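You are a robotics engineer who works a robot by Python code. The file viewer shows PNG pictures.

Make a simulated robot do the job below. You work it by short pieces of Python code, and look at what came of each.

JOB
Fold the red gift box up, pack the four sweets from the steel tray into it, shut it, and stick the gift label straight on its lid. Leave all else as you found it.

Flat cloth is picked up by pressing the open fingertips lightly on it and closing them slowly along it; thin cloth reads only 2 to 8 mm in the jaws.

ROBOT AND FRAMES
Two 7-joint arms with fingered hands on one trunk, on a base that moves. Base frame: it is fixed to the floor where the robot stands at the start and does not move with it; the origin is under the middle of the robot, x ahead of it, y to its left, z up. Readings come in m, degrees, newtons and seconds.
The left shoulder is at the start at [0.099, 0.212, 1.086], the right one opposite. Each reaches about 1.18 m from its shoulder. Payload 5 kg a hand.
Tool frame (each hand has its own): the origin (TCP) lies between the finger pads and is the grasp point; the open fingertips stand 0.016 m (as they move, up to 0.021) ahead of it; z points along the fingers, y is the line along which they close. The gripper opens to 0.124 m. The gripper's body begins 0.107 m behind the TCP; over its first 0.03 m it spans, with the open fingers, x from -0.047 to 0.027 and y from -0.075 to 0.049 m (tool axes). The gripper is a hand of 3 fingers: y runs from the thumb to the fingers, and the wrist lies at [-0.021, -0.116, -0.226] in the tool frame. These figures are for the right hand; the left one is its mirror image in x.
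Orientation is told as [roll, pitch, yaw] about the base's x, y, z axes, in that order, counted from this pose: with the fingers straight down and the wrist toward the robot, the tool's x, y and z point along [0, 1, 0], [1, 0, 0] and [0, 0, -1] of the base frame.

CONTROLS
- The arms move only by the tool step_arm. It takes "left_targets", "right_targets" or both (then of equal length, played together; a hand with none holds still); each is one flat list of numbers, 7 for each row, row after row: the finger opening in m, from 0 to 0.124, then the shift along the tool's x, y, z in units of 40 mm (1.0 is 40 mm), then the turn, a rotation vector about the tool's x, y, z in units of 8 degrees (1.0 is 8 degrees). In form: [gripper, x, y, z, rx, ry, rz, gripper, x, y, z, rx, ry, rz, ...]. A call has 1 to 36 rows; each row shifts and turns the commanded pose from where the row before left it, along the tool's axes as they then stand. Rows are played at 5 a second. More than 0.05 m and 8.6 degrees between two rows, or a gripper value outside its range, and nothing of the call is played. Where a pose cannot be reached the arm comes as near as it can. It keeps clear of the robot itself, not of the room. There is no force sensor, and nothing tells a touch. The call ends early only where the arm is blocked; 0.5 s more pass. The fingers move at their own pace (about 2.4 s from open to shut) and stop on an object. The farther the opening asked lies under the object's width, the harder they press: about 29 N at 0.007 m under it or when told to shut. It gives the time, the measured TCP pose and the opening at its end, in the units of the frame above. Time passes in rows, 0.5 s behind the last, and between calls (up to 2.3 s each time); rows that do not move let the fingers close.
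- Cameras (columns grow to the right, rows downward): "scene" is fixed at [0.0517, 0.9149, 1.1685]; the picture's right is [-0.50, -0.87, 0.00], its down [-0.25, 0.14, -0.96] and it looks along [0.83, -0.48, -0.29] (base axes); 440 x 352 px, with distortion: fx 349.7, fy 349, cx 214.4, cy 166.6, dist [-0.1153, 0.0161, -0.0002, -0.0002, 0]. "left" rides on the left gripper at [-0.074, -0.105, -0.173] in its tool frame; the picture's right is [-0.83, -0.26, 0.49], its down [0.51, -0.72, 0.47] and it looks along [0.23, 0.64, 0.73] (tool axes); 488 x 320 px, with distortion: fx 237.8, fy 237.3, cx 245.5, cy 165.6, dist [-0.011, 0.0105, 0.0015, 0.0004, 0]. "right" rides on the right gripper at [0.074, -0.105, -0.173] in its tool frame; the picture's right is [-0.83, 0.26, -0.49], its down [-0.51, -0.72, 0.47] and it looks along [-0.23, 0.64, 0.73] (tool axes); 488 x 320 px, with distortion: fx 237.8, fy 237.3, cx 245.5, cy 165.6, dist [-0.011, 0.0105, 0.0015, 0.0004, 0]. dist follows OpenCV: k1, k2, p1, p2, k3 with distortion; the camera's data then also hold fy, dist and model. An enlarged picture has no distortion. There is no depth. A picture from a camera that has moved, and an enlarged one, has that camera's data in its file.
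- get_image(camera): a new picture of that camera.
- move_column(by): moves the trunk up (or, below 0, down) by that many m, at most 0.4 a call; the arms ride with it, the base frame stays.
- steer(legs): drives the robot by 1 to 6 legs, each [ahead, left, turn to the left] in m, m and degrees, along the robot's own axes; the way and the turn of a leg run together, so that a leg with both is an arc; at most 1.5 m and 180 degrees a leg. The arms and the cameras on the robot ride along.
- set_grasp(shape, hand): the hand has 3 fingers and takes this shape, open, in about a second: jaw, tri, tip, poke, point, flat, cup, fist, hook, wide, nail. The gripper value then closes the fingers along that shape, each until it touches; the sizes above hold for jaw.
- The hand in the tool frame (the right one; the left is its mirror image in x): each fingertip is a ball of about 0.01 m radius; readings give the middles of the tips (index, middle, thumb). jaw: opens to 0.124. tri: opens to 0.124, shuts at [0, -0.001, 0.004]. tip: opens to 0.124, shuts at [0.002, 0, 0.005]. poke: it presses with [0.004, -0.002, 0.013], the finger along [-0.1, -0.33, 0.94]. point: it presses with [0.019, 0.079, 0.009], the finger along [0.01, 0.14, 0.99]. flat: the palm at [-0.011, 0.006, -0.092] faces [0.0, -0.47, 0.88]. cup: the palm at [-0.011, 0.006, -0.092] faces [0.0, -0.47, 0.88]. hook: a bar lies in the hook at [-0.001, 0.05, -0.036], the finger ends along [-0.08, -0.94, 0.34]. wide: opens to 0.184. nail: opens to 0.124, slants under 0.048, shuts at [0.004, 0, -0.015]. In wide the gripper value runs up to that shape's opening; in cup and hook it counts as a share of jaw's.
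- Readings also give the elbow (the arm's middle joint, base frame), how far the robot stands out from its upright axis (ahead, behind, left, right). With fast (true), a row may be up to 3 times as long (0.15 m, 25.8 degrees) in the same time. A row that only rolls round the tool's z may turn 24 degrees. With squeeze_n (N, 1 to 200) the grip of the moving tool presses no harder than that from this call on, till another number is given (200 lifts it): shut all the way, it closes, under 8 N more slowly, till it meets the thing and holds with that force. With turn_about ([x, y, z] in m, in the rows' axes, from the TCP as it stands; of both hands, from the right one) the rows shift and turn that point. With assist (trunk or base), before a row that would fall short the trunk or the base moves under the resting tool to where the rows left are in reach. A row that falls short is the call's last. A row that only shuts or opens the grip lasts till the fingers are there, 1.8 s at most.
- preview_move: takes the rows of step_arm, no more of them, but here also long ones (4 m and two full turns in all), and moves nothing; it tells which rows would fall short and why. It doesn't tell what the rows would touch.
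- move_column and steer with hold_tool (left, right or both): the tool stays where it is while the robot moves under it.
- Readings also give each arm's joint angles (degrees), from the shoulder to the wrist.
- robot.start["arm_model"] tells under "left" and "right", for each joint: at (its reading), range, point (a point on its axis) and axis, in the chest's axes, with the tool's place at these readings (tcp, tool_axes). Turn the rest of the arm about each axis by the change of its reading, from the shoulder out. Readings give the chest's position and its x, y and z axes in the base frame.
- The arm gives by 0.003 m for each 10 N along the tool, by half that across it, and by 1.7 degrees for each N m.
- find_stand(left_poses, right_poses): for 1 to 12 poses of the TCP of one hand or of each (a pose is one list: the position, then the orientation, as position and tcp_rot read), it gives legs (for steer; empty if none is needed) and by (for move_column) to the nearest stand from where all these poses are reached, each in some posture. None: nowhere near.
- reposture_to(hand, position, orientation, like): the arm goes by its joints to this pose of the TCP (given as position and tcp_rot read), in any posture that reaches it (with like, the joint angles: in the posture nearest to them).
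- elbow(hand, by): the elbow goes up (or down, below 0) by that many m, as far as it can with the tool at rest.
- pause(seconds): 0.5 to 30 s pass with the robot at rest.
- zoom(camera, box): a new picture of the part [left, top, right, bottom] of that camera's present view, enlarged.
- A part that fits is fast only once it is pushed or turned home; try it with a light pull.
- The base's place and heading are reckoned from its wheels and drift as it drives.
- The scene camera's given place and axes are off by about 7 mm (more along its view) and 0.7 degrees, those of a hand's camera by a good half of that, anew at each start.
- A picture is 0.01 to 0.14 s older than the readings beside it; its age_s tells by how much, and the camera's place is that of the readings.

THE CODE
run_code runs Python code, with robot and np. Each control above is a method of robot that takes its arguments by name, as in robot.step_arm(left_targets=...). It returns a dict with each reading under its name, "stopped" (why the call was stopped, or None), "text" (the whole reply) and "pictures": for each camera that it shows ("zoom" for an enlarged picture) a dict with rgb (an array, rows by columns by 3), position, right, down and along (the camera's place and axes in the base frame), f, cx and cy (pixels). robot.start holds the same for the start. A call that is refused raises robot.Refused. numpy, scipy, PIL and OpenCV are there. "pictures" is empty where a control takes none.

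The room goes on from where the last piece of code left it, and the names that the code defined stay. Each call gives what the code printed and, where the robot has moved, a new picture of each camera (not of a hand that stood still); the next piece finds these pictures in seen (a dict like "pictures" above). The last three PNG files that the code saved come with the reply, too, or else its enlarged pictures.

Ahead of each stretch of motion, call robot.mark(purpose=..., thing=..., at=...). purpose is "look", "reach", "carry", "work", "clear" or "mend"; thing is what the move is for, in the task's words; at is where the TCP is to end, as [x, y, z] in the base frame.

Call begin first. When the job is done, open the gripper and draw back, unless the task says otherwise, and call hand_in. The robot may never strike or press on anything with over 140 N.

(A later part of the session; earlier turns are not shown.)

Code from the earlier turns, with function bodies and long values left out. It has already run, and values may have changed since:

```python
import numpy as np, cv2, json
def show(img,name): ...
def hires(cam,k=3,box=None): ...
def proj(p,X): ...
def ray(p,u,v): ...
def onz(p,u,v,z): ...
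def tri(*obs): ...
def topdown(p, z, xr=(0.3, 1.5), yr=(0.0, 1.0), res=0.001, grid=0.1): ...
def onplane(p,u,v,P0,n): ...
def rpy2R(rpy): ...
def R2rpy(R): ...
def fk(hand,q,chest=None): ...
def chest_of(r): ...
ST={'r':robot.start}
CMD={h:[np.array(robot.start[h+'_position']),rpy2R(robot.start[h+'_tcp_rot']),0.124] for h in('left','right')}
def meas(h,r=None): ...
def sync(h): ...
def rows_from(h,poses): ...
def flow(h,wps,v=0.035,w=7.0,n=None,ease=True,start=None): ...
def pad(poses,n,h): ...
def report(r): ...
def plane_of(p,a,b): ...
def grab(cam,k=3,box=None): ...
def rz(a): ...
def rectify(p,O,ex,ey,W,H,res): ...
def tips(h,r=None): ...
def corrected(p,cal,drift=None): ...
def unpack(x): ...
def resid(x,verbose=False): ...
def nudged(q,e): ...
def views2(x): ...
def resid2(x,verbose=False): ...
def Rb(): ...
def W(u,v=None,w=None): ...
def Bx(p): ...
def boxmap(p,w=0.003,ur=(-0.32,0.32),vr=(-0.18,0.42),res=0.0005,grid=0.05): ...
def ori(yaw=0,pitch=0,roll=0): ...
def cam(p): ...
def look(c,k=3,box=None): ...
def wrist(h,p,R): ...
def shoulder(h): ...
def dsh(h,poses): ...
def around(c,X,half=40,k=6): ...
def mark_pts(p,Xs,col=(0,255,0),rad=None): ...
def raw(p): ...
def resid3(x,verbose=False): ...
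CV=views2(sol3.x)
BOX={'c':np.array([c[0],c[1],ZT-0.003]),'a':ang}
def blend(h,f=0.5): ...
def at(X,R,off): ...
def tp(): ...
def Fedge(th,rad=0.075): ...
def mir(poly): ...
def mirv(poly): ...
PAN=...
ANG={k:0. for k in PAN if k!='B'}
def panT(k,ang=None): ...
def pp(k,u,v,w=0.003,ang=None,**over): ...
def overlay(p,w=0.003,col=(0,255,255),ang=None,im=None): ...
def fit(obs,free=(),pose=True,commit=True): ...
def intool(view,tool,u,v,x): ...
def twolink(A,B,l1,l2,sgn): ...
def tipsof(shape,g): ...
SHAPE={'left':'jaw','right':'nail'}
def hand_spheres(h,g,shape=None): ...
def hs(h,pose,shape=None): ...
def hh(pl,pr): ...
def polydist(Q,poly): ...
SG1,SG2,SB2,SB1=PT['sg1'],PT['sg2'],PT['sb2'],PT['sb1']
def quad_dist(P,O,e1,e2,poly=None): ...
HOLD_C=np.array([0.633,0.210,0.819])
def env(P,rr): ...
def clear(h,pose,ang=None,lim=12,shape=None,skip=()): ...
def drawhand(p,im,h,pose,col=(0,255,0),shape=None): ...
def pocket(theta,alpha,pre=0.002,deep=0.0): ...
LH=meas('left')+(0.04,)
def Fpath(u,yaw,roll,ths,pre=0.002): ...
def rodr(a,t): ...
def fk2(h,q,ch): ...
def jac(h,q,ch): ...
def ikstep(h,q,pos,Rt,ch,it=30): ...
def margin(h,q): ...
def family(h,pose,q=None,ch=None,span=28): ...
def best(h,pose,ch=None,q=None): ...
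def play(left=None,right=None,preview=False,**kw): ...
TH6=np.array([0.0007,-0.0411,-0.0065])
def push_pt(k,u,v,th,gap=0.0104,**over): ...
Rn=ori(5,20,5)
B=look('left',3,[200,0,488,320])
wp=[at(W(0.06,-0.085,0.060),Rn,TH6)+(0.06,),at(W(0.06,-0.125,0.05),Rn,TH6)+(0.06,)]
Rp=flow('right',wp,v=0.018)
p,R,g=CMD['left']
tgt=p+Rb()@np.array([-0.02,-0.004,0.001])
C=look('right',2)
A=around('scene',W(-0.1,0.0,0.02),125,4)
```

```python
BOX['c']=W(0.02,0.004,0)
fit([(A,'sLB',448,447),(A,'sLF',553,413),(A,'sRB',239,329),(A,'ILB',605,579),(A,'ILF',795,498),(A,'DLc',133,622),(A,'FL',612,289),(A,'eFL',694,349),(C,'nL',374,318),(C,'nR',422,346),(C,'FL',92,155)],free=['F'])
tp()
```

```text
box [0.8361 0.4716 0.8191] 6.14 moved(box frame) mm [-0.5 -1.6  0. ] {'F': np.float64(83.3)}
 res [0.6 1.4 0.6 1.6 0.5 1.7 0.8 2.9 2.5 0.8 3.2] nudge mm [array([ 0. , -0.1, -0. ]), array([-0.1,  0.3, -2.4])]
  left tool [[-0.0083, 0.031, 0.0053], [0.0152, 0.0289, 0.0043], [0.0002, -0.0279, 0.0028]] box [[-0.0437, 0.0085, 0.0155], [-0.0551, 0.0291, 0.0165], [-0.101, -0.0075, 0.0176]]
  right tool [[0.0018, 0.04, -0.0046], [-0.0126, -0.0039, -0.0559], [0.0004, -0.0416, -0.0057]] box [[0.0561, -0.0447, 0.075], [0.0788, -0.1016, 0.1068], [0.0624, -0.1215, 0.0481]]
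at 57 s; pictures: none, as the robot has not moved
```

```python
HW=0.003
fit([(A,'sLB',448,447),(A,'sLF',553,413),(A,'sRB',239,329),(A,'ILB',605,579),(A,'ILF',795,498),(A,'DLc',133,622),(A,'FL',612,289),(A,'eFL',694,349),(C,'nL',374,318),(C,'nR',422,346),(C,'FL',92,155)],free=['F'])
LH2=(W(-0.072,0.028,0.015),CMD['left'][1],0.04)
print(clear('left',LH2,{'F':135}))
wpF=[at(W(push_pt('F',0.062,-0.137,t,0.0115)),Rn,TH6)+(0.06,) for t in(86,100,112,124,133)]
def earpath(th_list,pit=15):
    out=[]
    for t in th_list:
        yaw=np.interp(t,[0,130],[10,70])
        out.append(at(W(pp('FR',0.182,-0.118,-0.011,F=89,FR=t)),ori(yaw,pit,0),TH6)+(0.06,))
    return out
ths=(0,25,50,75,100,115,130); wpE=earpath(ths)
for t,p in zip(ths,wpE): print(t,hh(LH2,p),clear('right',p,{'F':89,'FR':t}),best('right',p))
```

```text
box [0.8363 0.4712 0.8191] 6.08 moved(box frame) mm [ 0.2 -0.5  0. ] {'F': np.float64(84.7)}
 res [0.6 1.5 0.5 1.1 0.9 1.6 1.4 2.  2.3 1.  2.6] nudge mm [array([ 0. , -0.1,  0.2]), array([-0.2,  0.5, -1.4])]
{'table': (1, 'idxtip'), 'B': (-2, 'idxtip')}
0 (161, 'idx1', 'idx2') {'FR': (0, 'thtip')} ('margin 11 j4', [125, 65, -130, 133, 9, -58, 99], [0.6, -0.33, 0.44])
25 (141, 'idx1', 'idx2') {'FR': (-1, 'thtip')} ('margin 15 j4', [125, 67, -128, 129, 12, -43, 88], [0.61, -0.34, 0.44])
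50 (114, 'idx1', 'idx2') {'FR': (-1, 'thtip')} ('margin 21 j4', [122, 66, -124, 123, 19, -30, 74], [0.61, -0.34, 0.43])
75 (82, 'idx1', 'idx2') {'FR': (-1, 'thtip')} ('margin 26 j4', [119, 64, -118, 118, 36, -21, 51], [0.6, -0.32, 0.42])
100 (49, 'idx1', 'idx1') {'FR': (-1, 'thtip')} ('margin 30 j4', [117, 61, -116, 114, 67, -16, 15], [0.58, -0.3, 0.42])
115 (31, 'idx1', 'idx1') {'FR': (-1, 'thtip')} ('margin 9 j7', [133, 53, -137, 112, -77, 4, 163], [0.54, -0.26, 0.49])
130 (22, 'idx1', 'idx1') {'FR': (-1, 'thtip')} ('margin 26 j7', [120, 57, -120, 111, -69, 15, 146], [0.56, -0.27, 0.43])
at 57 s; pictures: none, as the robot has not moved
```

```python
def earpath(th_list,pit=15,ymax=52,F=89):
    out=[]
    for t in th_list:
        yaw=np.interp(t,[0,130],[10,ymax])
        out.append(at(W(pp('FR',0.184,-0.120,-0.0105,F=F,FR=t)),ori(yaw,pit,np.interp(t,[60,130],[0,12])),TH6)+(0.06,))
    return out
wpE=earpath(ths)
def clear_by(h,pose,k,ang):
    n,P,rr=hs(h,pose); a=dict(ANG); a.update(ang); T=panT(k,a); Q=(Bx(P)-T[:3,3])@T[:3,:3]-[0,0,0.0015]; d=polydist(Q,PAN[k][3])-0.0015-rr
    o={}
    for nn_,dd in zip(n,d): o[nn_]=min(o.get(nn_,1),dd)
    return {k_:round(v*1000) for k_,v in o.items() if v<0.012}
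for t,p in zip(ths,wpE): print(t,hh(LH2,p),clear('right',p,{'F':89,'FR':t}),clear_by('right',p,'FR',{'F':89,'FR':t}),best('right',p))
Lp=flow('left',[LH2],v=0.015)
Rp=pad(flow('right',[wpF[0]],v=0.015),len(Lp),'right'); Rp+=flow('right',wpF[1:],v=0.016,start=Rp[-1])
Rp2=flow('right',[at(W(0.068,-0.085,0.062),Rn,TH6),at(W(0.11,-0.105,0.056),ori(8,17,2),TH6),at(W(0.178,-0.102,0.048),ori(10,15,0),TH6)],v=0.022,start=Rp[-1])
print([clear('right',p,{'F':89}) for p in Rp2])
Rp3=flow('right',wpE,v=0.016,start=Rp2[-1])
play(Lp,Rp+Rp2+Rp3,preview=True)
```

```text
0 (163, 'idx1', 'idx2') {'FR': (-1, 'thtip')} {'th3': 7, 'thtip': -1} ('margin 11 j4', [129, 64, -135, 133, 9, -57, 101], [0.6, -0.32, 0.45])
25 (147, 'idx1', 'idx2') {'FR': (-1, 'thtip')} {'th3': 7, 'thtip': -1} ('margin 15 j4', [124, 66, -127, 129, 12, -47, 90], [0.61, -0.34, 0.44])
50 (124, 'idx1', 'idx2') {'FR': (-1, 'thtip')} {'th3': 6, 'thtip': -1} ('margin 19 j4', [123, 65, -125, 125, 16, -37, 82], [0.6, -0.33, 0.43])
75 (96, 'idx1', 'idx2') {'FR': (-2, 'thtip')} {'th3': 5, 'thtip': -2} ('margin 24 j4', [120, 64, -120, 120, 24, -28, 71], [0.6, -0.32, 0.42])
100 (64, 'idx1', 'idx2') {'FR': (-2, 'thtip')} {'th2': 12, 'th3': 3, 'thtip': -2} ('margin 29 j4', [116, 62, -115, 115, 44, -19, 50], [0.59, -0.31, 0.41])
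115 (45, 'idx1', 'idx2') {'FR': (-1, 'thtip')} {'th2': 9, 'th3': 3, 'thtip': -1} ('margin 31 j4', [114, 61, -112, 113, 62, -16, 32], [0.58, -0.3, 0.4])
130 (27, 'idx1', 'idx2') {'FR': (-1, 'thtip')} {'th2': 6, 'th3': 2, 'thtip': -1} ('margin 33 j4', [112, 60, -110, 111, 83, -16, 10], [0.57, -0.29, 0.4])
[{'F': (-8, 'th2')}, {'F': (-12, 'thtip')}, {'F': (1, 'thtip')}, {'F': (11, 'thtip')}, {}, {}, {}, {'FR': (11, 'thtip')}]
29 rows; every row is in reach
left fingertips at the last pose, as now bent (base frame): [[0.794, 0.5, 0.829], [0.78, 0.519, 0.83], [0.738, 0.477, 0.831]]
right fingertips at the last pose, as now bent (base frame): [[0.872, 0.504, 0.885], [0.93, 0.492, 0.919], [0.936, 0.458, 0.866]]
at 57 s; pictures: scene
```

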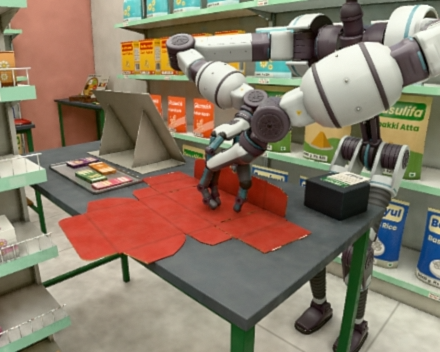

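```python
robot.mark(purpose='work',thing='red gift box front wall',at=list(map(float,wpF[-1][0])))
r=play(Lp,Rp+Rp2); tp(); ANG['F']=89
A=around('scene',W(-0.1,0.0,0.02),125,4); C=look('right',2); B=look('left',2)
show(overlay(A),'a.png'); show(overlay(B),'b.png'); show(overlay(C),'c.png')
```

```text
t=60.5 stopped: None
  left [0.7633 0.4912 0.8393] rot [0.1, 0.0, 30.0] w 0.0394 err mm [ 1.6 -0.2  5.2] deg 0.1 elbow [0.372, 0.1668, 1.2499] q [-60.5, 146.2, 63.5, 95.9, 102.9, -29.0, -19.8]
  right [1.0137 0.429  0.8722] rot [0.1, -15.4, 105.9] w 0.0599 err mm [0.4 0.4 0.7] deg 0.4 elbow [1.4784, 0.1976, 1.2346] q [119.2, 66.8, -123.2, 135.0, 9.9, -59.9, 95.7]
  left tool [[-0.0082, 0.0275, 0.0047], [0.0152, 0.0289, 0.0043], [0.0002, -0.0304, 0.0031]] box [[-0.042, 0.0313, 0.0155], [-0.0502, 0.0533, 0.0159], [-0.0983, 0.0155, 0.0171]]
  right tool [[0.0018, 0.04, -0.0046], [-0.0126, -0.0039, -0.0559], [0.002, -0.0414, -0.0071]] box [[0.1638, -0.0242, 0.0681], [0.1877, -0.0769, 0.1059], [0.1771, -0.1022, 0.0489]]
at 61 s; pictures: scene, right, left, a.png, b.png, c.png
```

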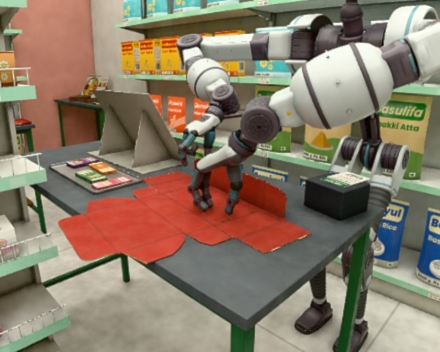

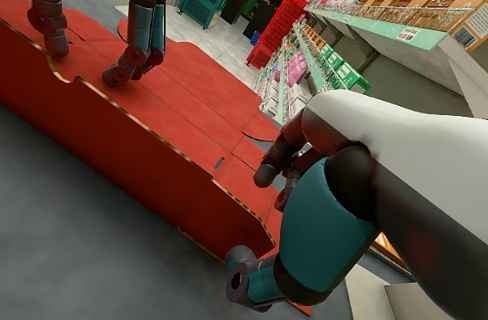

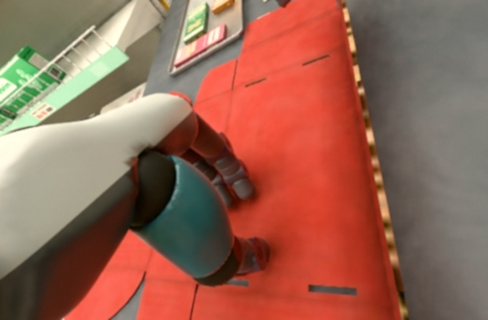

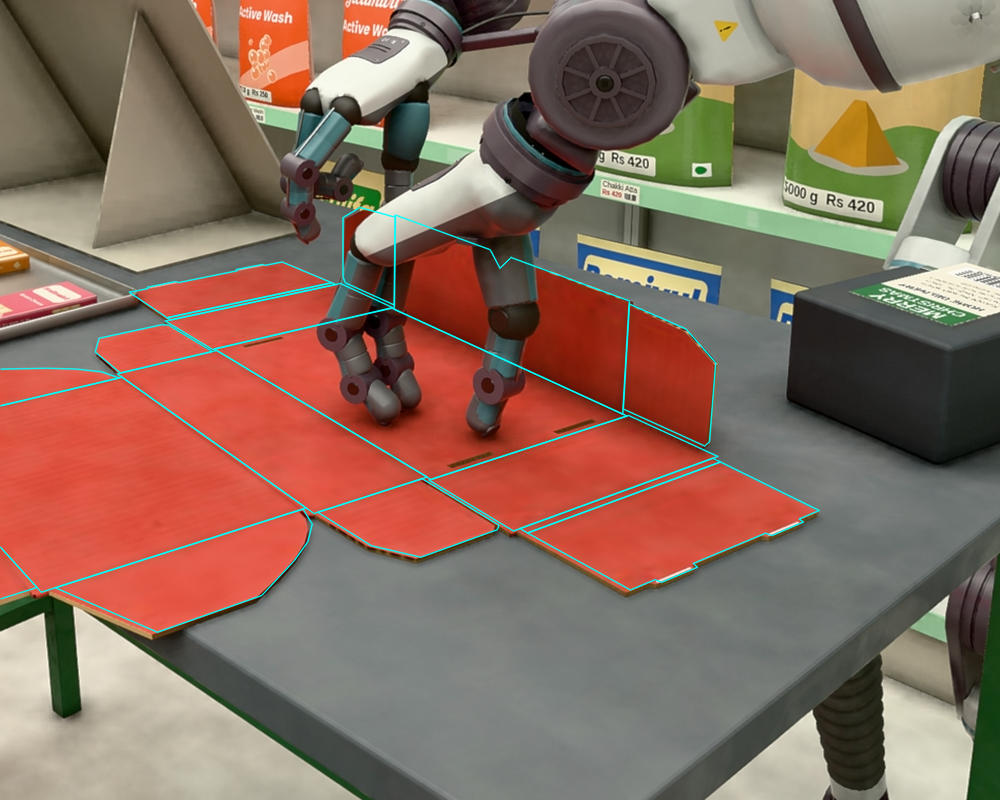

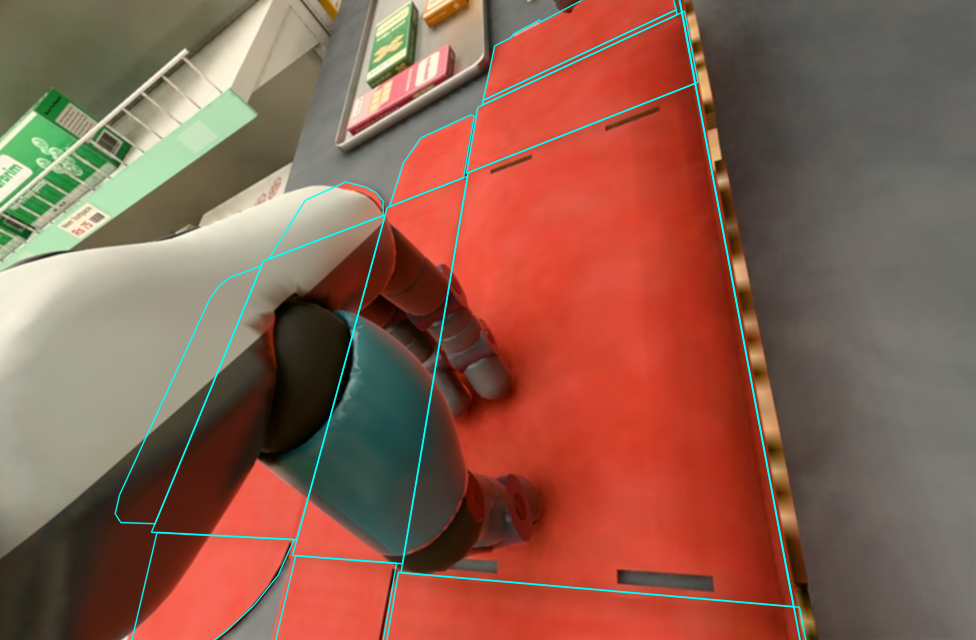

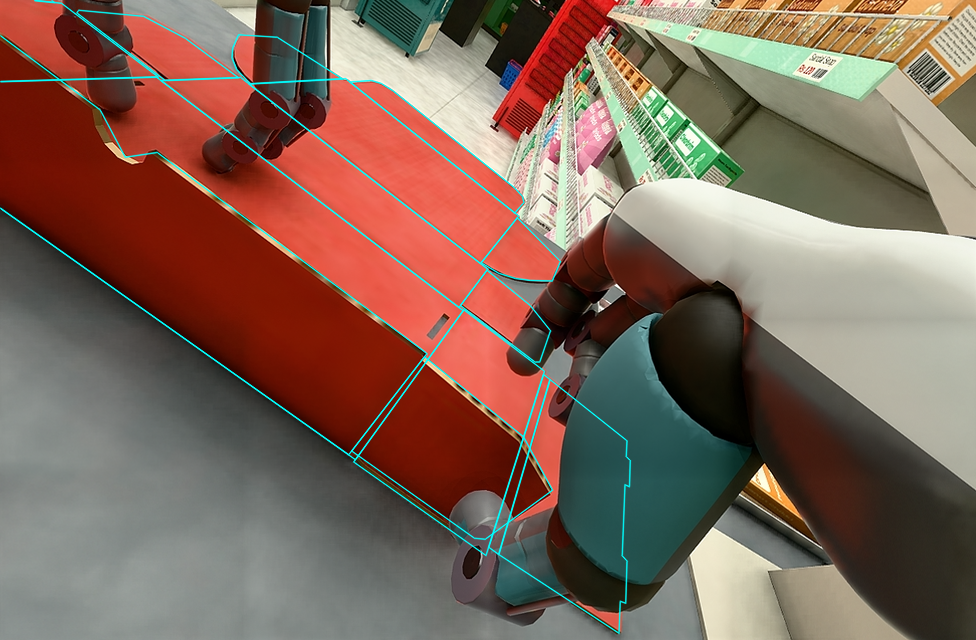

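```python
ths=(0,22,44,66,88,104,118,132); wpE=earpath(ths)
Rp3=flow('right',wpE,v=0.016)
robot.mark(purpose='work',thing='red gift box right front ear',at=list(map(float,wpE[-1][0])))
r=play(right=Rp3); tp(); ANG['FR']=132
A=around('scene',W(0.05,-0.03,0.04),70,5); C=look('right',2); B=look('left',2)
show(overlay(A),'a.png'); show(overlay(B),'b.png'); show(overlay(C),'c.png')
```

```text
t=63.3 stopped: None
  left [0.7634 0.4912 0.8392] rot [0.0, 0.0, 30.0] w 0.0394 err mm [ 1.7 -0.2  5.1] deg 0.0 elbow [0.3732, 0.1665, 1.2501] q [-59.8, 146.1, 63.6, 96.2, 102.8, -29.3, -19.4]
  right [0.9018 0.4818 0.8701] rot [12.5, -14.5, 144.8] w 0.0601 err mm [ 1.7  1.7 -0.6] deg 0.2 elbow [1.3878, 0.2751, 1.3167] q [135.1, 51.0, -139.5, 111.4, 33.3, -0.7, 70.6]
  left tool [[-0.0082, 0.0275, 0.0047], [0.0152, 0.0289, 0.0043], [0.0002, -0.0304, 0.0031]] box [[-0.0419, 0.0313, 0.0154], [-0.0501, 0.0532, 0.0158], [-0.0982, 0.0155, 0.017]]
  right tool [[0.0018, 0.04, -0.0046], [-0.0126, -0.0039, -0.0559], [0.002, -0.0414, -0.0071]] box [[0.0376, 0.0278, 0.0657], [0.095, 0.0109, 0.1002], [0.0975, -0.0243, 0.0477]]
at 63 s; pictures: scene, right, a.png, b.png, c.png
```

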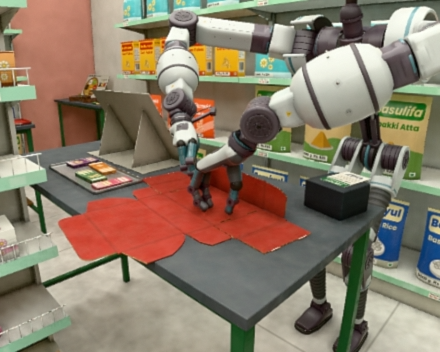

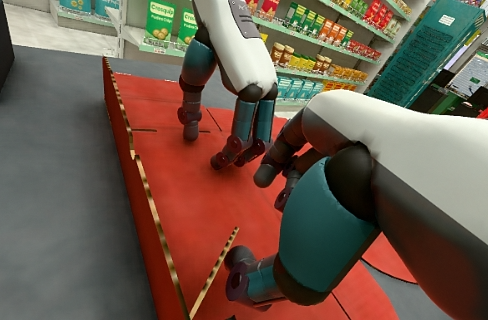

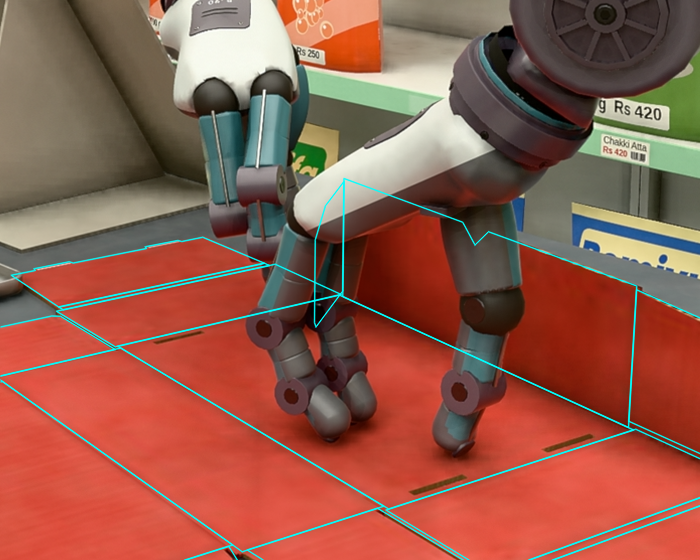

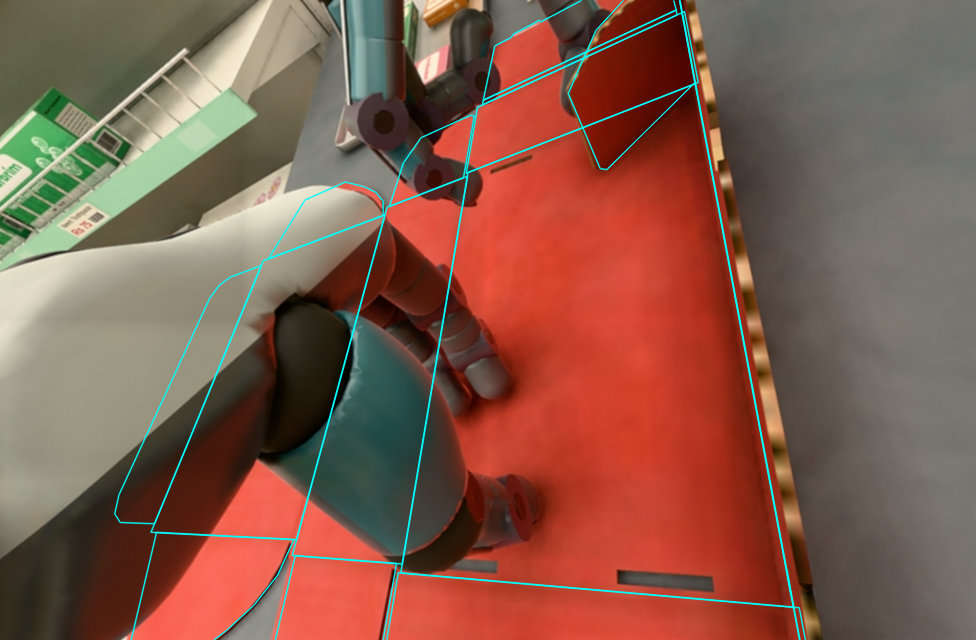

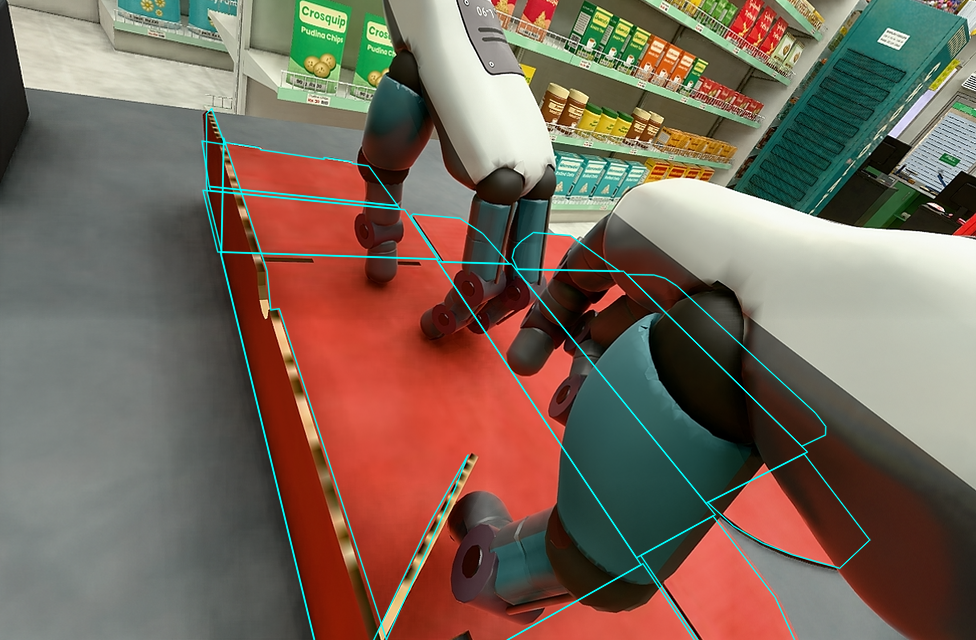

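```python
Rq=CMD['right'][1]
wp=[at(W(0.135,-0.012,0.055),ori(46,14,8),TH6),at(W(0.148,-0.03,0.092),ori(35,10,4),TH6),(W(0.06,-0.076,0.115),ori(3,0,0),0.09)]
Rp=flow('right',wp,v=0.025,w=7)
print([clear('right',p,{'F':89,'FR':90}) for p in Rp]); print(min(hh(LH2,p) for p in Rp),dsh('right',Rp))
rr_=play(right=Rp,preview=True)
if 'every row' in rr_['text']:
    robot.mark(purpose='reach',thing='red gift box front wall',at=list(map(float,wp[-1][0])))
    r=play(right=Rp)
    r=robot.set_grasp(shape='jaw',hand='right'); ST['r']=r; SHAPE['right']='jaw'; CMD['right'][2]=0.124; tp()
    ANG['FR']=89
    C=look('right',2); B=look('left',2)
    show(overlay(B),'b.png'); show(overlay(C),'c.png')
```

```text
[{'FR': (-12, 'th2')}, {'sign': (33, 'wrist'), 'FR': (-12, 'thtip')}, {'FR': (1, 'thtip')}, {}, {}, {}, {}, {}, {}, {}]
(38, 'idx1', 'idx2') [0.578 0.572 0.553 0.524 0.503 0.484 0.466 0.449 0.437 0.434]
10 rows; every row is in reach
right fingertips at the last pose, as now bent (base frame): [[0.897, 0.442, 0.938], [0.918, 0.401, 0.989], [0.91, 0.362, 0.939]]
t=65.8 stopped: None
  left [0.7638 0.4917 0.8395] rot [0.0, -0.1, 30.0] w 0.0418 err mm [2.1 0.3 5.4] deg 0.1 elbow [0.3729, 0.1677, 1.2466] q [-59.6, 146.2, 63.2, 96.1, 103.3, -28.9, -19.8]
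  right [0.9033 0.4019 0.9344] rot [0.0, -0.1, 99.1] w 0.0897 err mm [-0.7 -0.1  0.3] deg 0.1 elbow [1.3593, 0.2997, 1.3094] q [131.0, 47.7, -118.4, 133.1, 45.5, -72.7, 99.6]
  left tool [[-0.0077, 0.0274, 0.0051], [0.0152, 0.0289, 0.0043], [-0.0002, -0.0316, 0.0029]] box [[-0.0426, 0.0318, 0.015], [-0.0504, 0.0533, 0.0158], [-0.0996, 0.0149, 0.0174]]
  right tool [[0.0079, 0.07, 0.0038], [-0.0153, 0.0633, 0.0065], [-0.0005, -0.0721, 0.0019]] box [[0.0486, -0.006, 0.1108], [0.0721, -0.0114, 0.1081], [0.0649, -0.1474, 0.1124]]
at 67 s; pictures: scene, right, b.png, c.png
```

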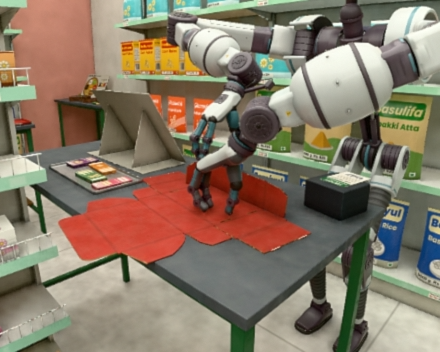

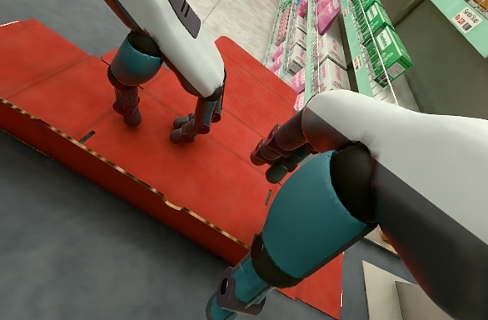

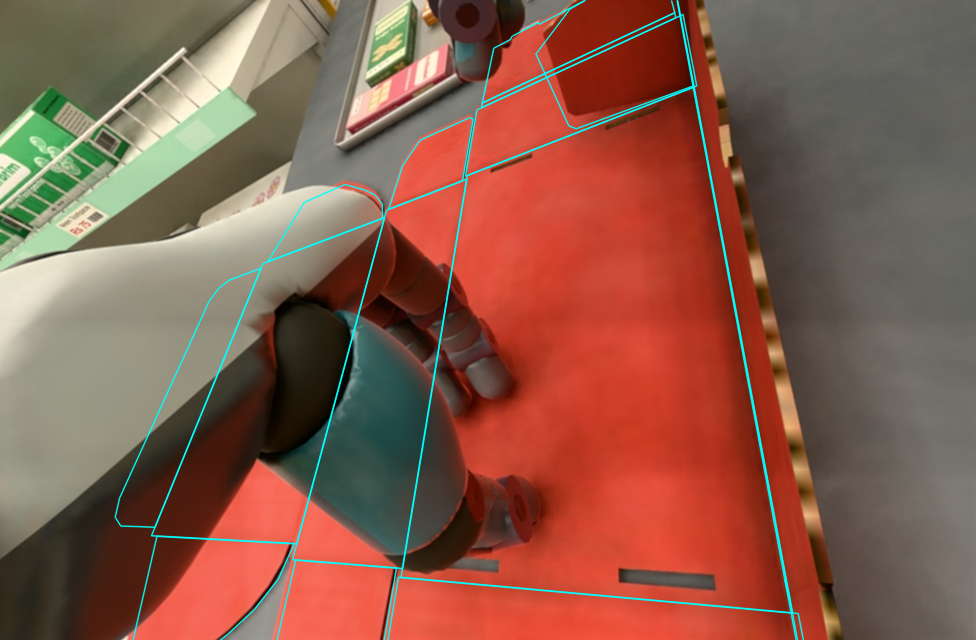

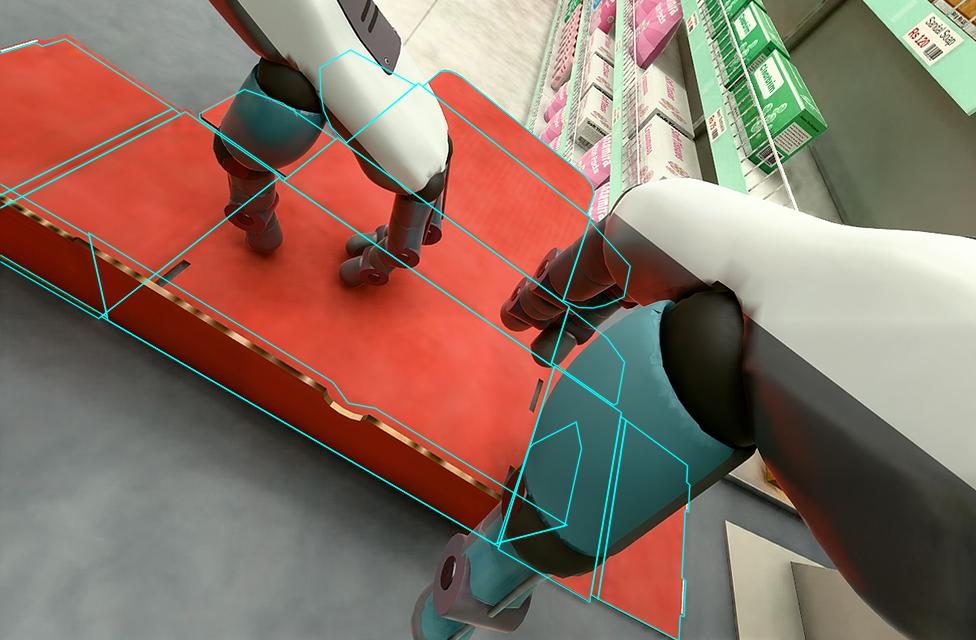

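```python
A=around('scene',W(-0.1,0.0,0.02),125,4); B=look('left',4,[240,0,440,130]); C=look('right',3,[0,0,360,320])
show(overlay(A),'a.png'); show(B['rgb'],'b.png'); show(C['rgb'],'c.png')
```

```text
at 67 s; pictures: a.png, b.png, c.png
```

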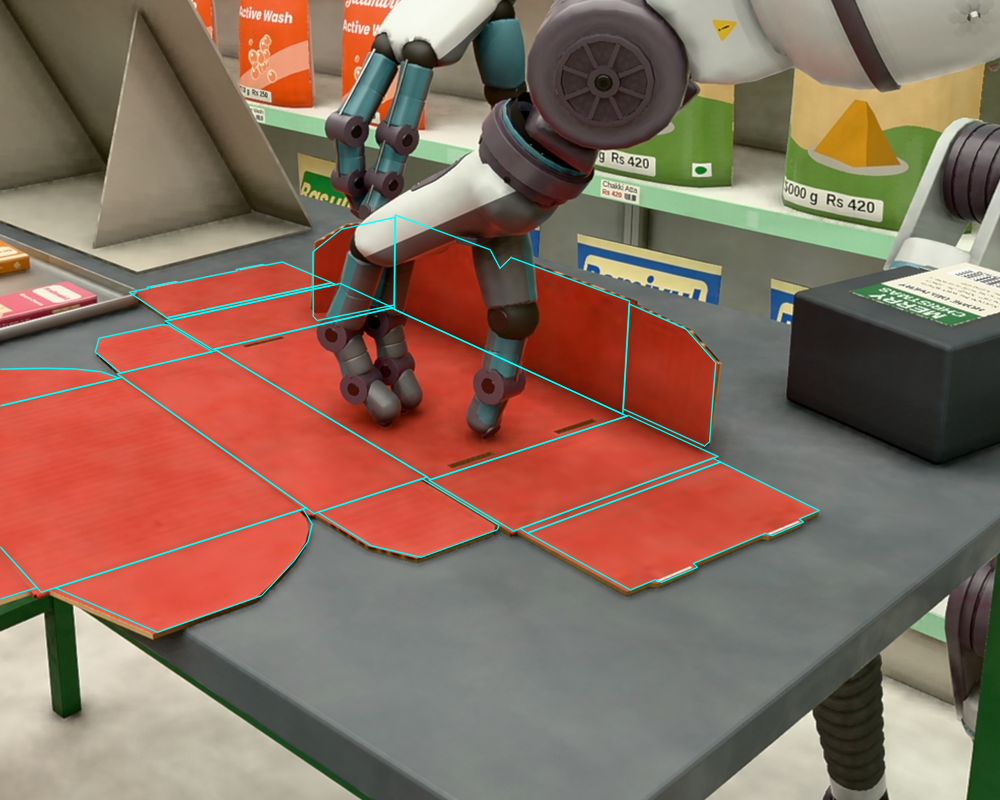

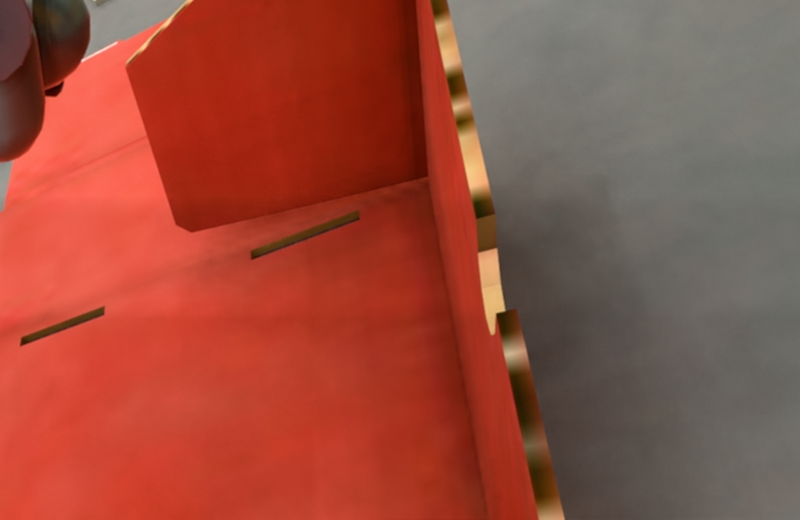

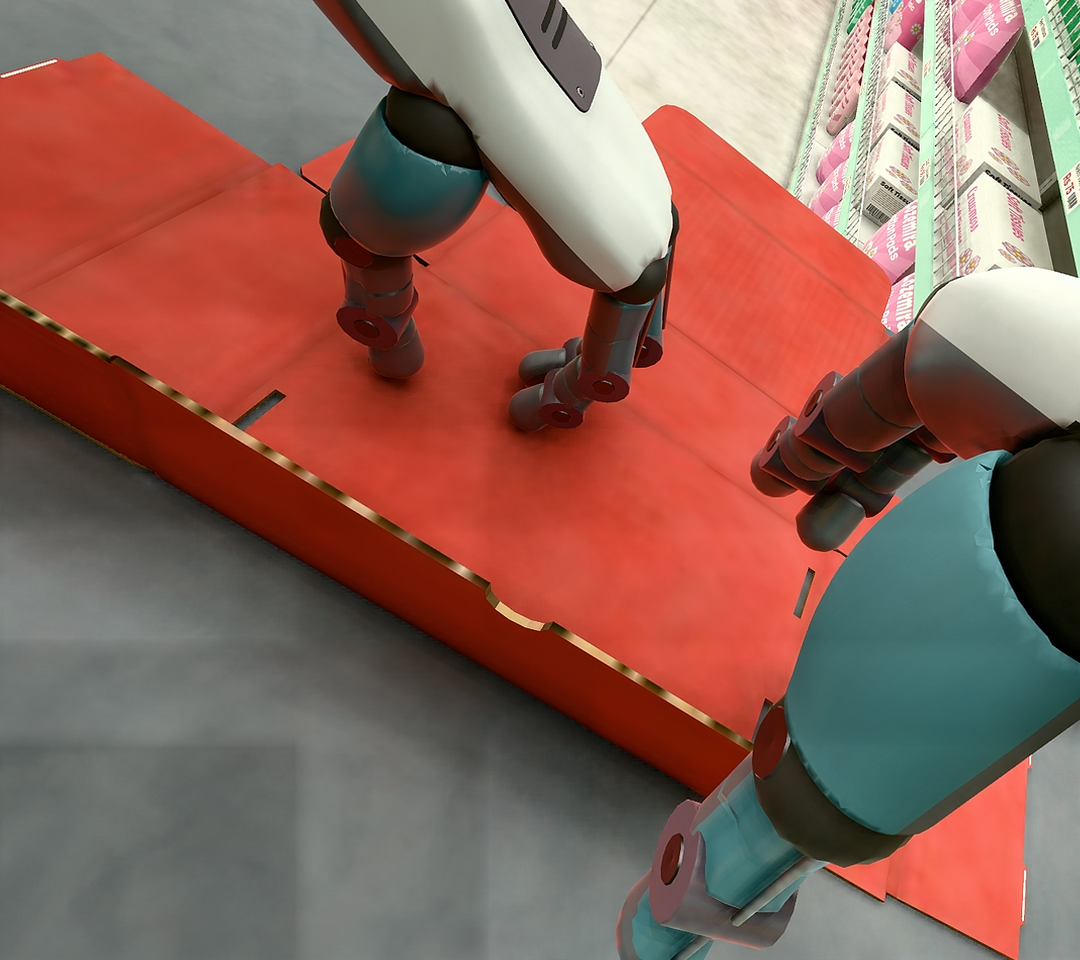

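```python
fit([(A,'sLB',470,460),(A,'sLF',575,426),(A,'sRB',264,341),(A,'ILB',627,592),(A,'ILF',817,511),(A,'DLc',156,635),(A,'FL',636,301),(A,'eFL',718,362),
(B,'sRB',63,326),(B,'sRF',305,235),(B,'eFR',130,63),(B,('FR',0.194,-0.080),191,231),(B,'nL',498,313),(B,'nR',476,218),
(C,'nL',491,583),(C,'nR',552,622),(C,'FL',117,356),(C,'ILB',101,53),(C,'sRB',804,592),(C,'IRF',1018,959)],free=['F','FR'])
```

```text
box [0.8362 0.4716 0.8191] 5.85 moved(box frame) mm [-0.   0.4  0. ] {'F': np.float64(84.6), 'FR': np.float64(84.0)}
 res [1.6 0.8 1.1 0.8 0.9 3.3 1.  1.5 1.9 1.7 4.6 3.5 0.7 1.7 1.7 1.7 0.7 1.2 1.  0.8] nudge mm [array([0.1, 0. , 0.4]), array([-0.3,  0.5,  0.6]), array([ 0. , -0.6, -0.4])]
at 67 s; pictures: none, as the robot has not moved
```

```python
print([Bx(onz(CV[k],*uv,0.818)) for k,uv in(('S1',(992,1012)),('S1',(1558,555)),('R3',(194,24)))])
Rg=ori(0,0,0); G=W(0.05,-0.0795,0.058)
Rp=flow('right',[(W(0.053,-0.079,0.09),Rg,0.07),(G,Rg,0.03),(G,Rg,0.012)],v=0.02)
Rp+=[(G,Rg,0.0)]*3
print(min(hh(LH2,p) for p in Rp),[clear('right',p) for p in Rp[::3]])
robot.mark(purpose='reach',thing='red gift box front wall',at=list(map(float,G)))
r=play(right=Rp,squeeze_n=14); tp()
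B=look('left',2); show(overlay(B),'b.png')
```

```text
[array([-0.4026,  0.219 , -0.0011]), array([-0.3038, -0.3497, -0.0011]), array([-0.4035,  0.2174, -0.0011])]
(62, 'idx1', 'idx1') [{}, {}, {}, {'F': (8, 'thtip')}, {'F': (-5, 'thtip')}]
t=72.5 stopped: None
  left [0.7649 0.4924 0.8382] rot [0.1, 0.2, 30.1] w 0.0409 err mm [3.2 1.  4.1] deg 0.2 elbow [0.3741, 0.1677, 1.2518] q [-60.2, 146.4, 63.0, 95.8, 103.3, -28.8, -19.9]
  right [0.8948 0.3997 0.8766] rot [-0.3, 0.0, 95.9] w 0.004 err mm [ 0.7  2.1 -0.5] deg 0.3 elbow [1.3304, 0.3199, 1.2757] q [124.0, 43.8, -119.9, 130.3, 39.1, -74.8, 106.3]
  left tool [[-0.0089, 0.0301, 0.0055], [0.0152, 0.0289, 0.0043], [0.0004, -0.0317, 0.0039]] box [[-0.0377, 0.0322, 0.0135], [-0.0487, 0.0537, 0.0147], [-0.0979, 0.0153, 0.0153]]
  right tool [[0.0079, 0.0064, 0.0045], [-0.0156, 0.0068, 0.0036], [-0.0006, -0.0118, 0.0012]] box [[0.0431, -0.0711, 0.0529], [0.0666, -0.0707, 0.054], [0.0516, -0.0893, 0.0563]]
at 73 s; pictures: scene, right, b.png
```

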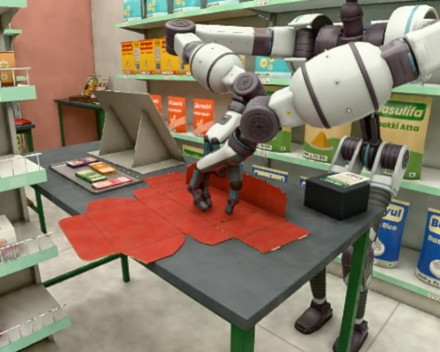

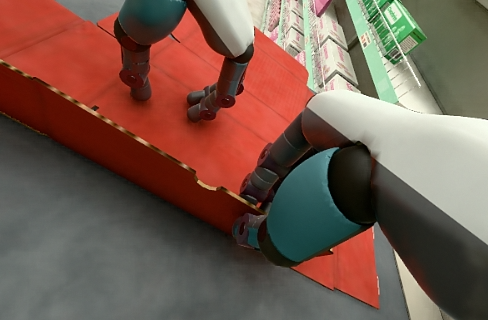

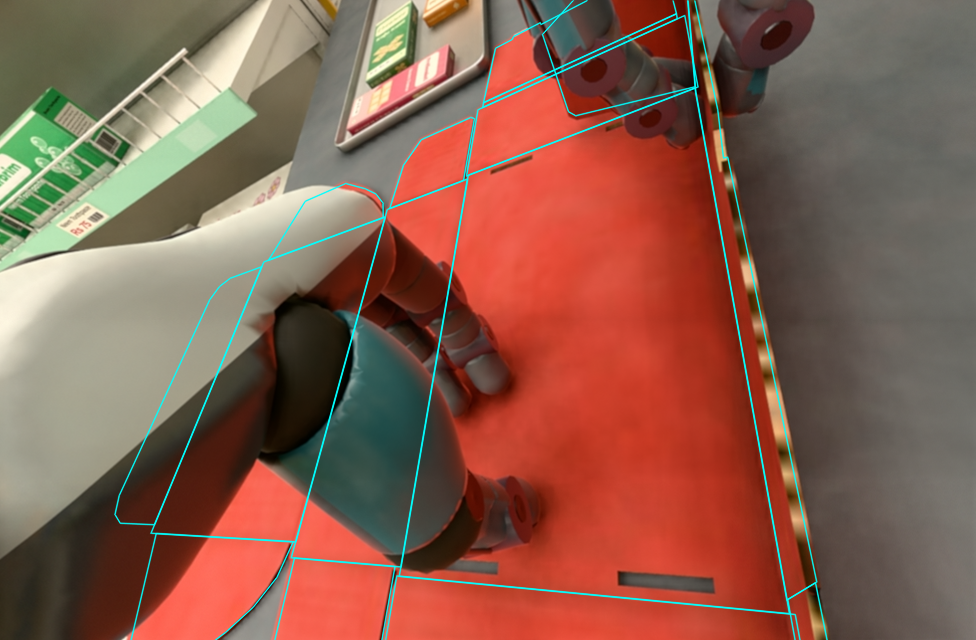

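```python
JT6=np.array([0,-0.040,0.003])
up=(W(-0.085,0.02,0.075),ori(-60,3),0.045)
Lp=flow('left',[up],v=0.02,ease=False)
sh=Rb()@np.array([-0.13,0,0]); Gt=CMD['right'][0]+sh
hov=at(W(-0.18,-0.11,0.105)+sh,ori(-10,22),JT6)+(0.06,)
Lp=flow('left',[up,(W(-0.19,-0.02,0.125),ori(-38,12),0.055),hov],v=0.024,w=5)
Rp=pad([],3,'right'); Rp+=flow('right',[(Gt,Rg,0.0)],n=len(Lp)-3)
print(len(Lp),min(hh(a,b) for a,b in zip(Lp,Rp)),dsh('left',Lp),[clear('left',p) for p in Lp[::2]])
rr_=play(Lp,Rp,preview=True)
if 'every row' in rr_['text']:
    robot.mark(purpose='carry',thing='red gift box',at=list(map(float,Gt)))
    r=play(Lp,Rp); BOX['c']=BOX['c']+sh; tp()
    A=around('scene',W(-0.08,0.06,0.0),150,4); C=look('right',2); B=look('left',2)
    show(overlay(A),'a.png'); show(overlay(B),'b.png'); show(overlay(C),'c.png')
```

```text
15 (70, 'idx1', 'idx1') [0.664 0.65  0.636 0.617 0.596 0.575 0.556 0.538 0.52  0.502 0.486 0.47  0.455 0.441 0.435] [{'B': (11, 'idxtip')}, {}, {}, {}, {}, {}, {}, {}]
15 rows; every row is in reach
left fingertips at the last pose, as now bent (base frame): [[0.554, 0.395, 0.949], [0.53, 0.396, 0.949], [0.541, 0.339, 0.927]]
right fingertips at the last pose, as now bent (base frame): [[0.756, 0.391, 0.872], [0.779, 0.394, 0.872], [0.766, 0.373, 0.874]]
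t=76.5 stopped: None
  left [0.5429 0.3665 0.9426] rot [0.2, -22.0, 85.7] w 0.0586 err mm [1.3 0.1 0.7] deg 0.2 elbow [0.2162, -0.1192, 1.2635] q [-51.6, 107.0, 55.0, 133.0, 11.1, -42.4, 84.9]
  right [0.7655 0.3847 0.8772] rot [-0.1, 0.1, 95.8] w 0.004 err mm [0.8 0.4 0.1] deg 0.1 elbow [1.1973, 0.367, 1.2673] q [121.1, 26.9, -115.1, 122.3, 44.4, -79.9, 112.7]
  left tool [[-0.0094, 0.0394, 0.0051], [0.016, 0.0398, 0.0053], [0.0, -0.0401, 0.0041]] box [[-0.1565, -0.0384, 0.1335], [-0.1814, -0.0336, 0.1335], [-0.1788, -0.1097, 0.1047]]
  right tool [[0.0082, 0.0086, 0.0043], [-0.0149, 0.0051, 0.003], [0.0011, -0.012, 0.0025]] box [[0.0426, -0.0706, 0.0537], [0.0657, -0.0741, 0.0551], [0.0497, -0.0912, 0.0556]]
at 77 s; pictures: scene, right, left, a.png, b.png, c.png
```

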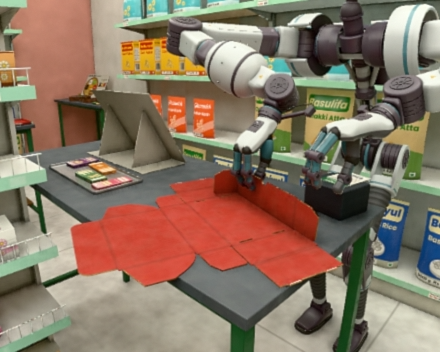

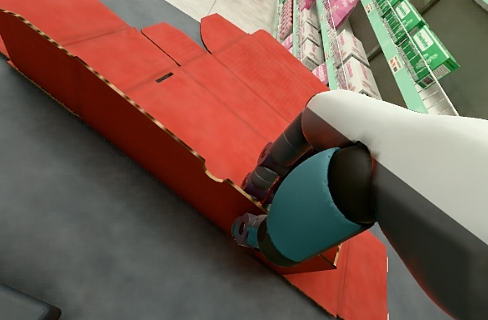

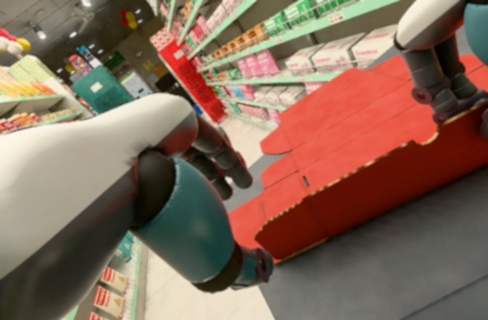

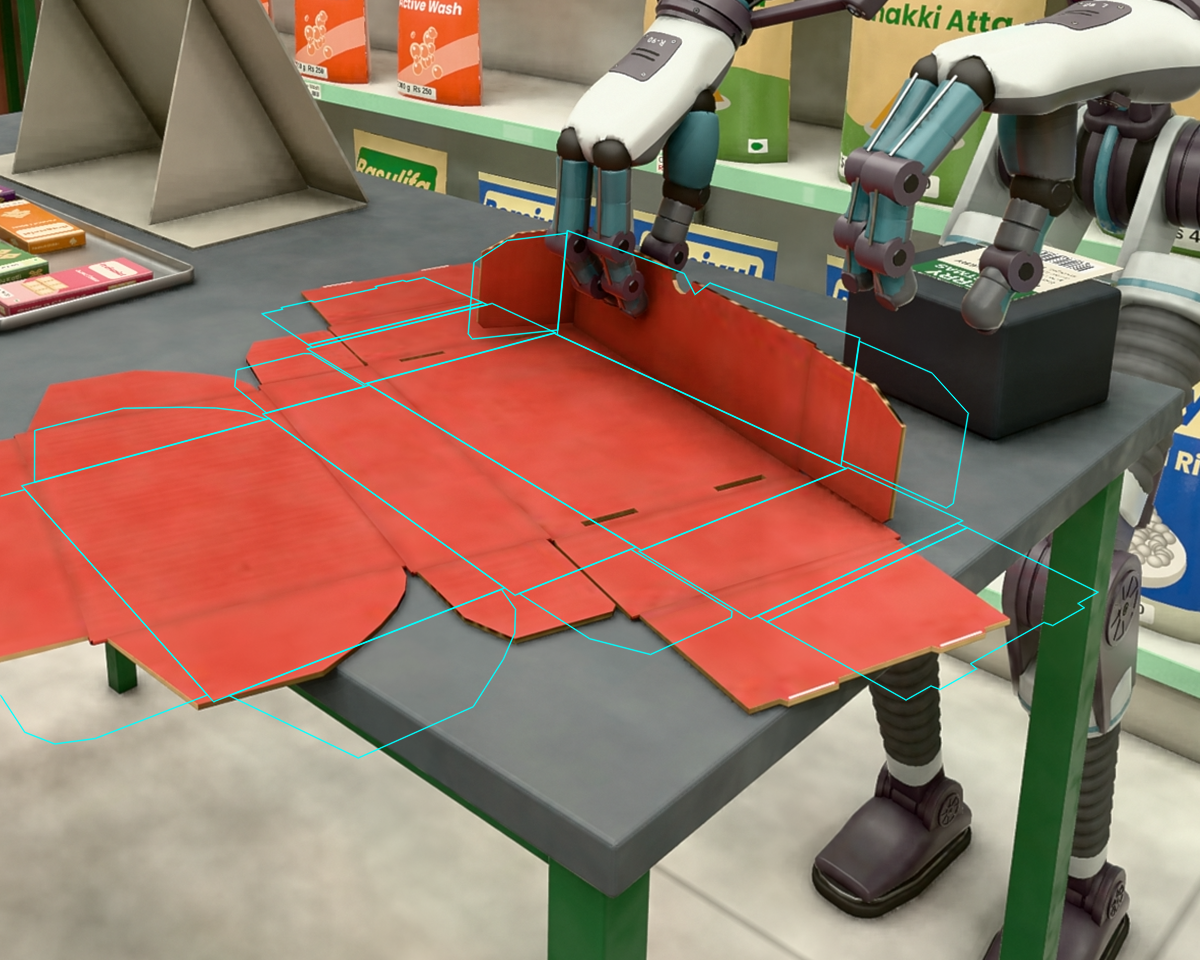

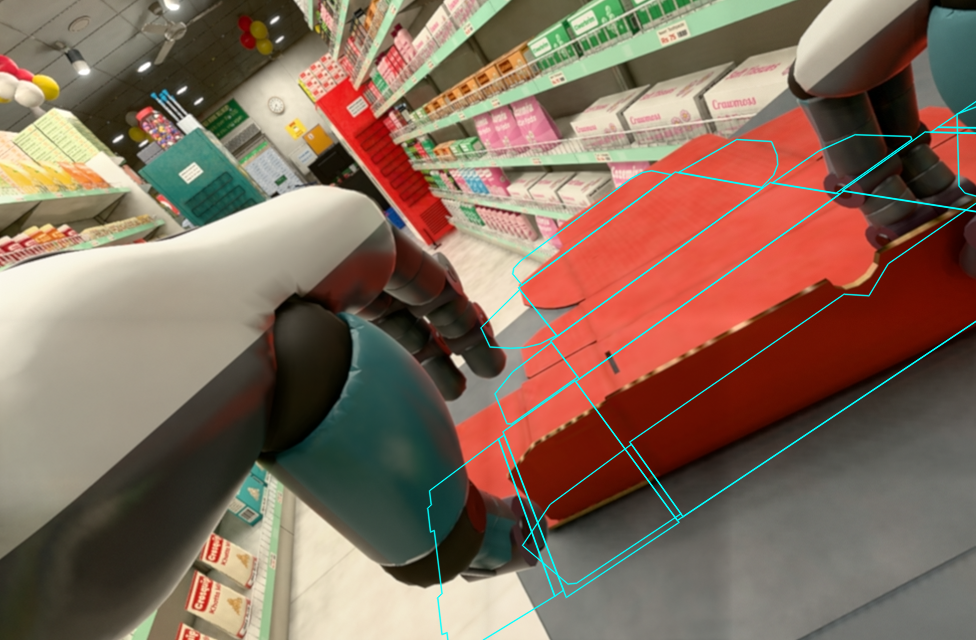

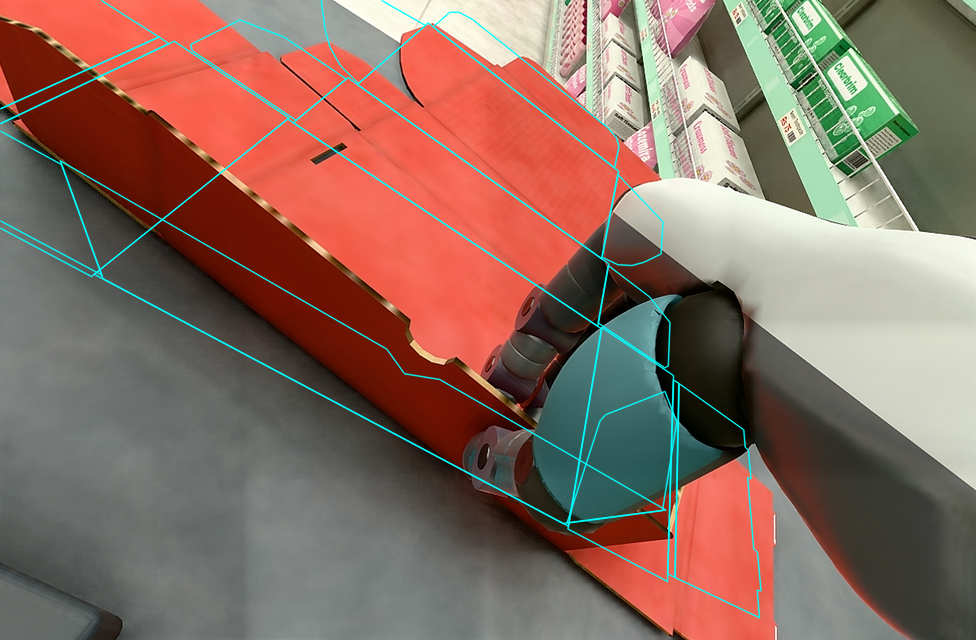

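```python
BOX['a']-=12; BOX['c']=W(0.03,0.01,0)
fit([(A,'sLB',609,517),(A,'sLF',740,483),(A,'sRB',421,356),(A,'ILB',750,709),(A,'ILF',1008,619),(A,'DLc',198,703),(A,'eFL',902,426),(A,'IRB',301,292),(A,'eKL',516,637),(A,'DRc',48,385),(A,'eFR',481,254),
(C,'nL',410,320),(C,'nR',455,357),(C,'FL',154,111),(C,'sLB',329,153),(C,'IRB',773,488),(C,'DLc',433,25),(B,'nL',826,279),(B,'nR',877,251)],free=['F','FR'])
tp()
def tablecorners(): return [np.round(Bx(onz(CV[k],*uv,0.818)),3) for k,uv in(('S1',(992,1012)),('S1',(1558,555)),('S1',(285,582)))]
print(tablecorners(),'sign',Bx(SG1),Bx(SB2),'holder',Bx(HOLD_C),'sh',Bx(shoulder('left')),Bx(shoulder('right')))
show(overlay(A),'a.png')
```

```text
box [0.7228 0.4673 0.8191] -4.36 moved(box frame) mm [-15.1   1.    0. ] {'F': np.float64(86.7), 'FR': np.float64(84.4)}
 res [0.7 2.7 0.8 3.1 3.2 2.  3.1 1.9 0.4 1.6 1.8 0.9 0.3 2.9 0.9 2.1 4.5 0.6 1.6] nudge mm [array([ 0. ,  0.3, -0.5]), array([ 0.8, -1.5, -2.1]), array([-1. ,  0.3, -0.5])]
  left tool [[-0.0094, 0.0394, 0.0051], [0.016, 0.0398, 0.0053], [0.0, -0.0401, 0.0041]] box [[-0.1623, -0.0757, 0.1335], [-0.1877, -0.0753, 0.1335], [-0.1717, -0.1498, 0.1047]]
  right tool [[0.0082, 0.0086, 0.0043], [-0.0149, 0.0051, 0.003], [0.0011, -0.012, 0.0025]] box [[0.0393, -0.0721, 0.0537], [0.0627, -0.0714, 0.0551], [0.0499, -0.0911, 0.0556]]
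[array([-0.322,  0.157, -0.001]), array([-0.124, -0.385, -0.001]), array([ 0.182,  0.353, -0.001])] sign [0.4399 0.0755 0.265 ] [ 0.4915 -0.0677  0.0037] holder [-0.07   -0.2633 -0.0001] sh [ 0.0195 -0.6589  0.4296] [ 0.4258 -0.5398  0.4296]
at 77 s; pictures: a.png
```

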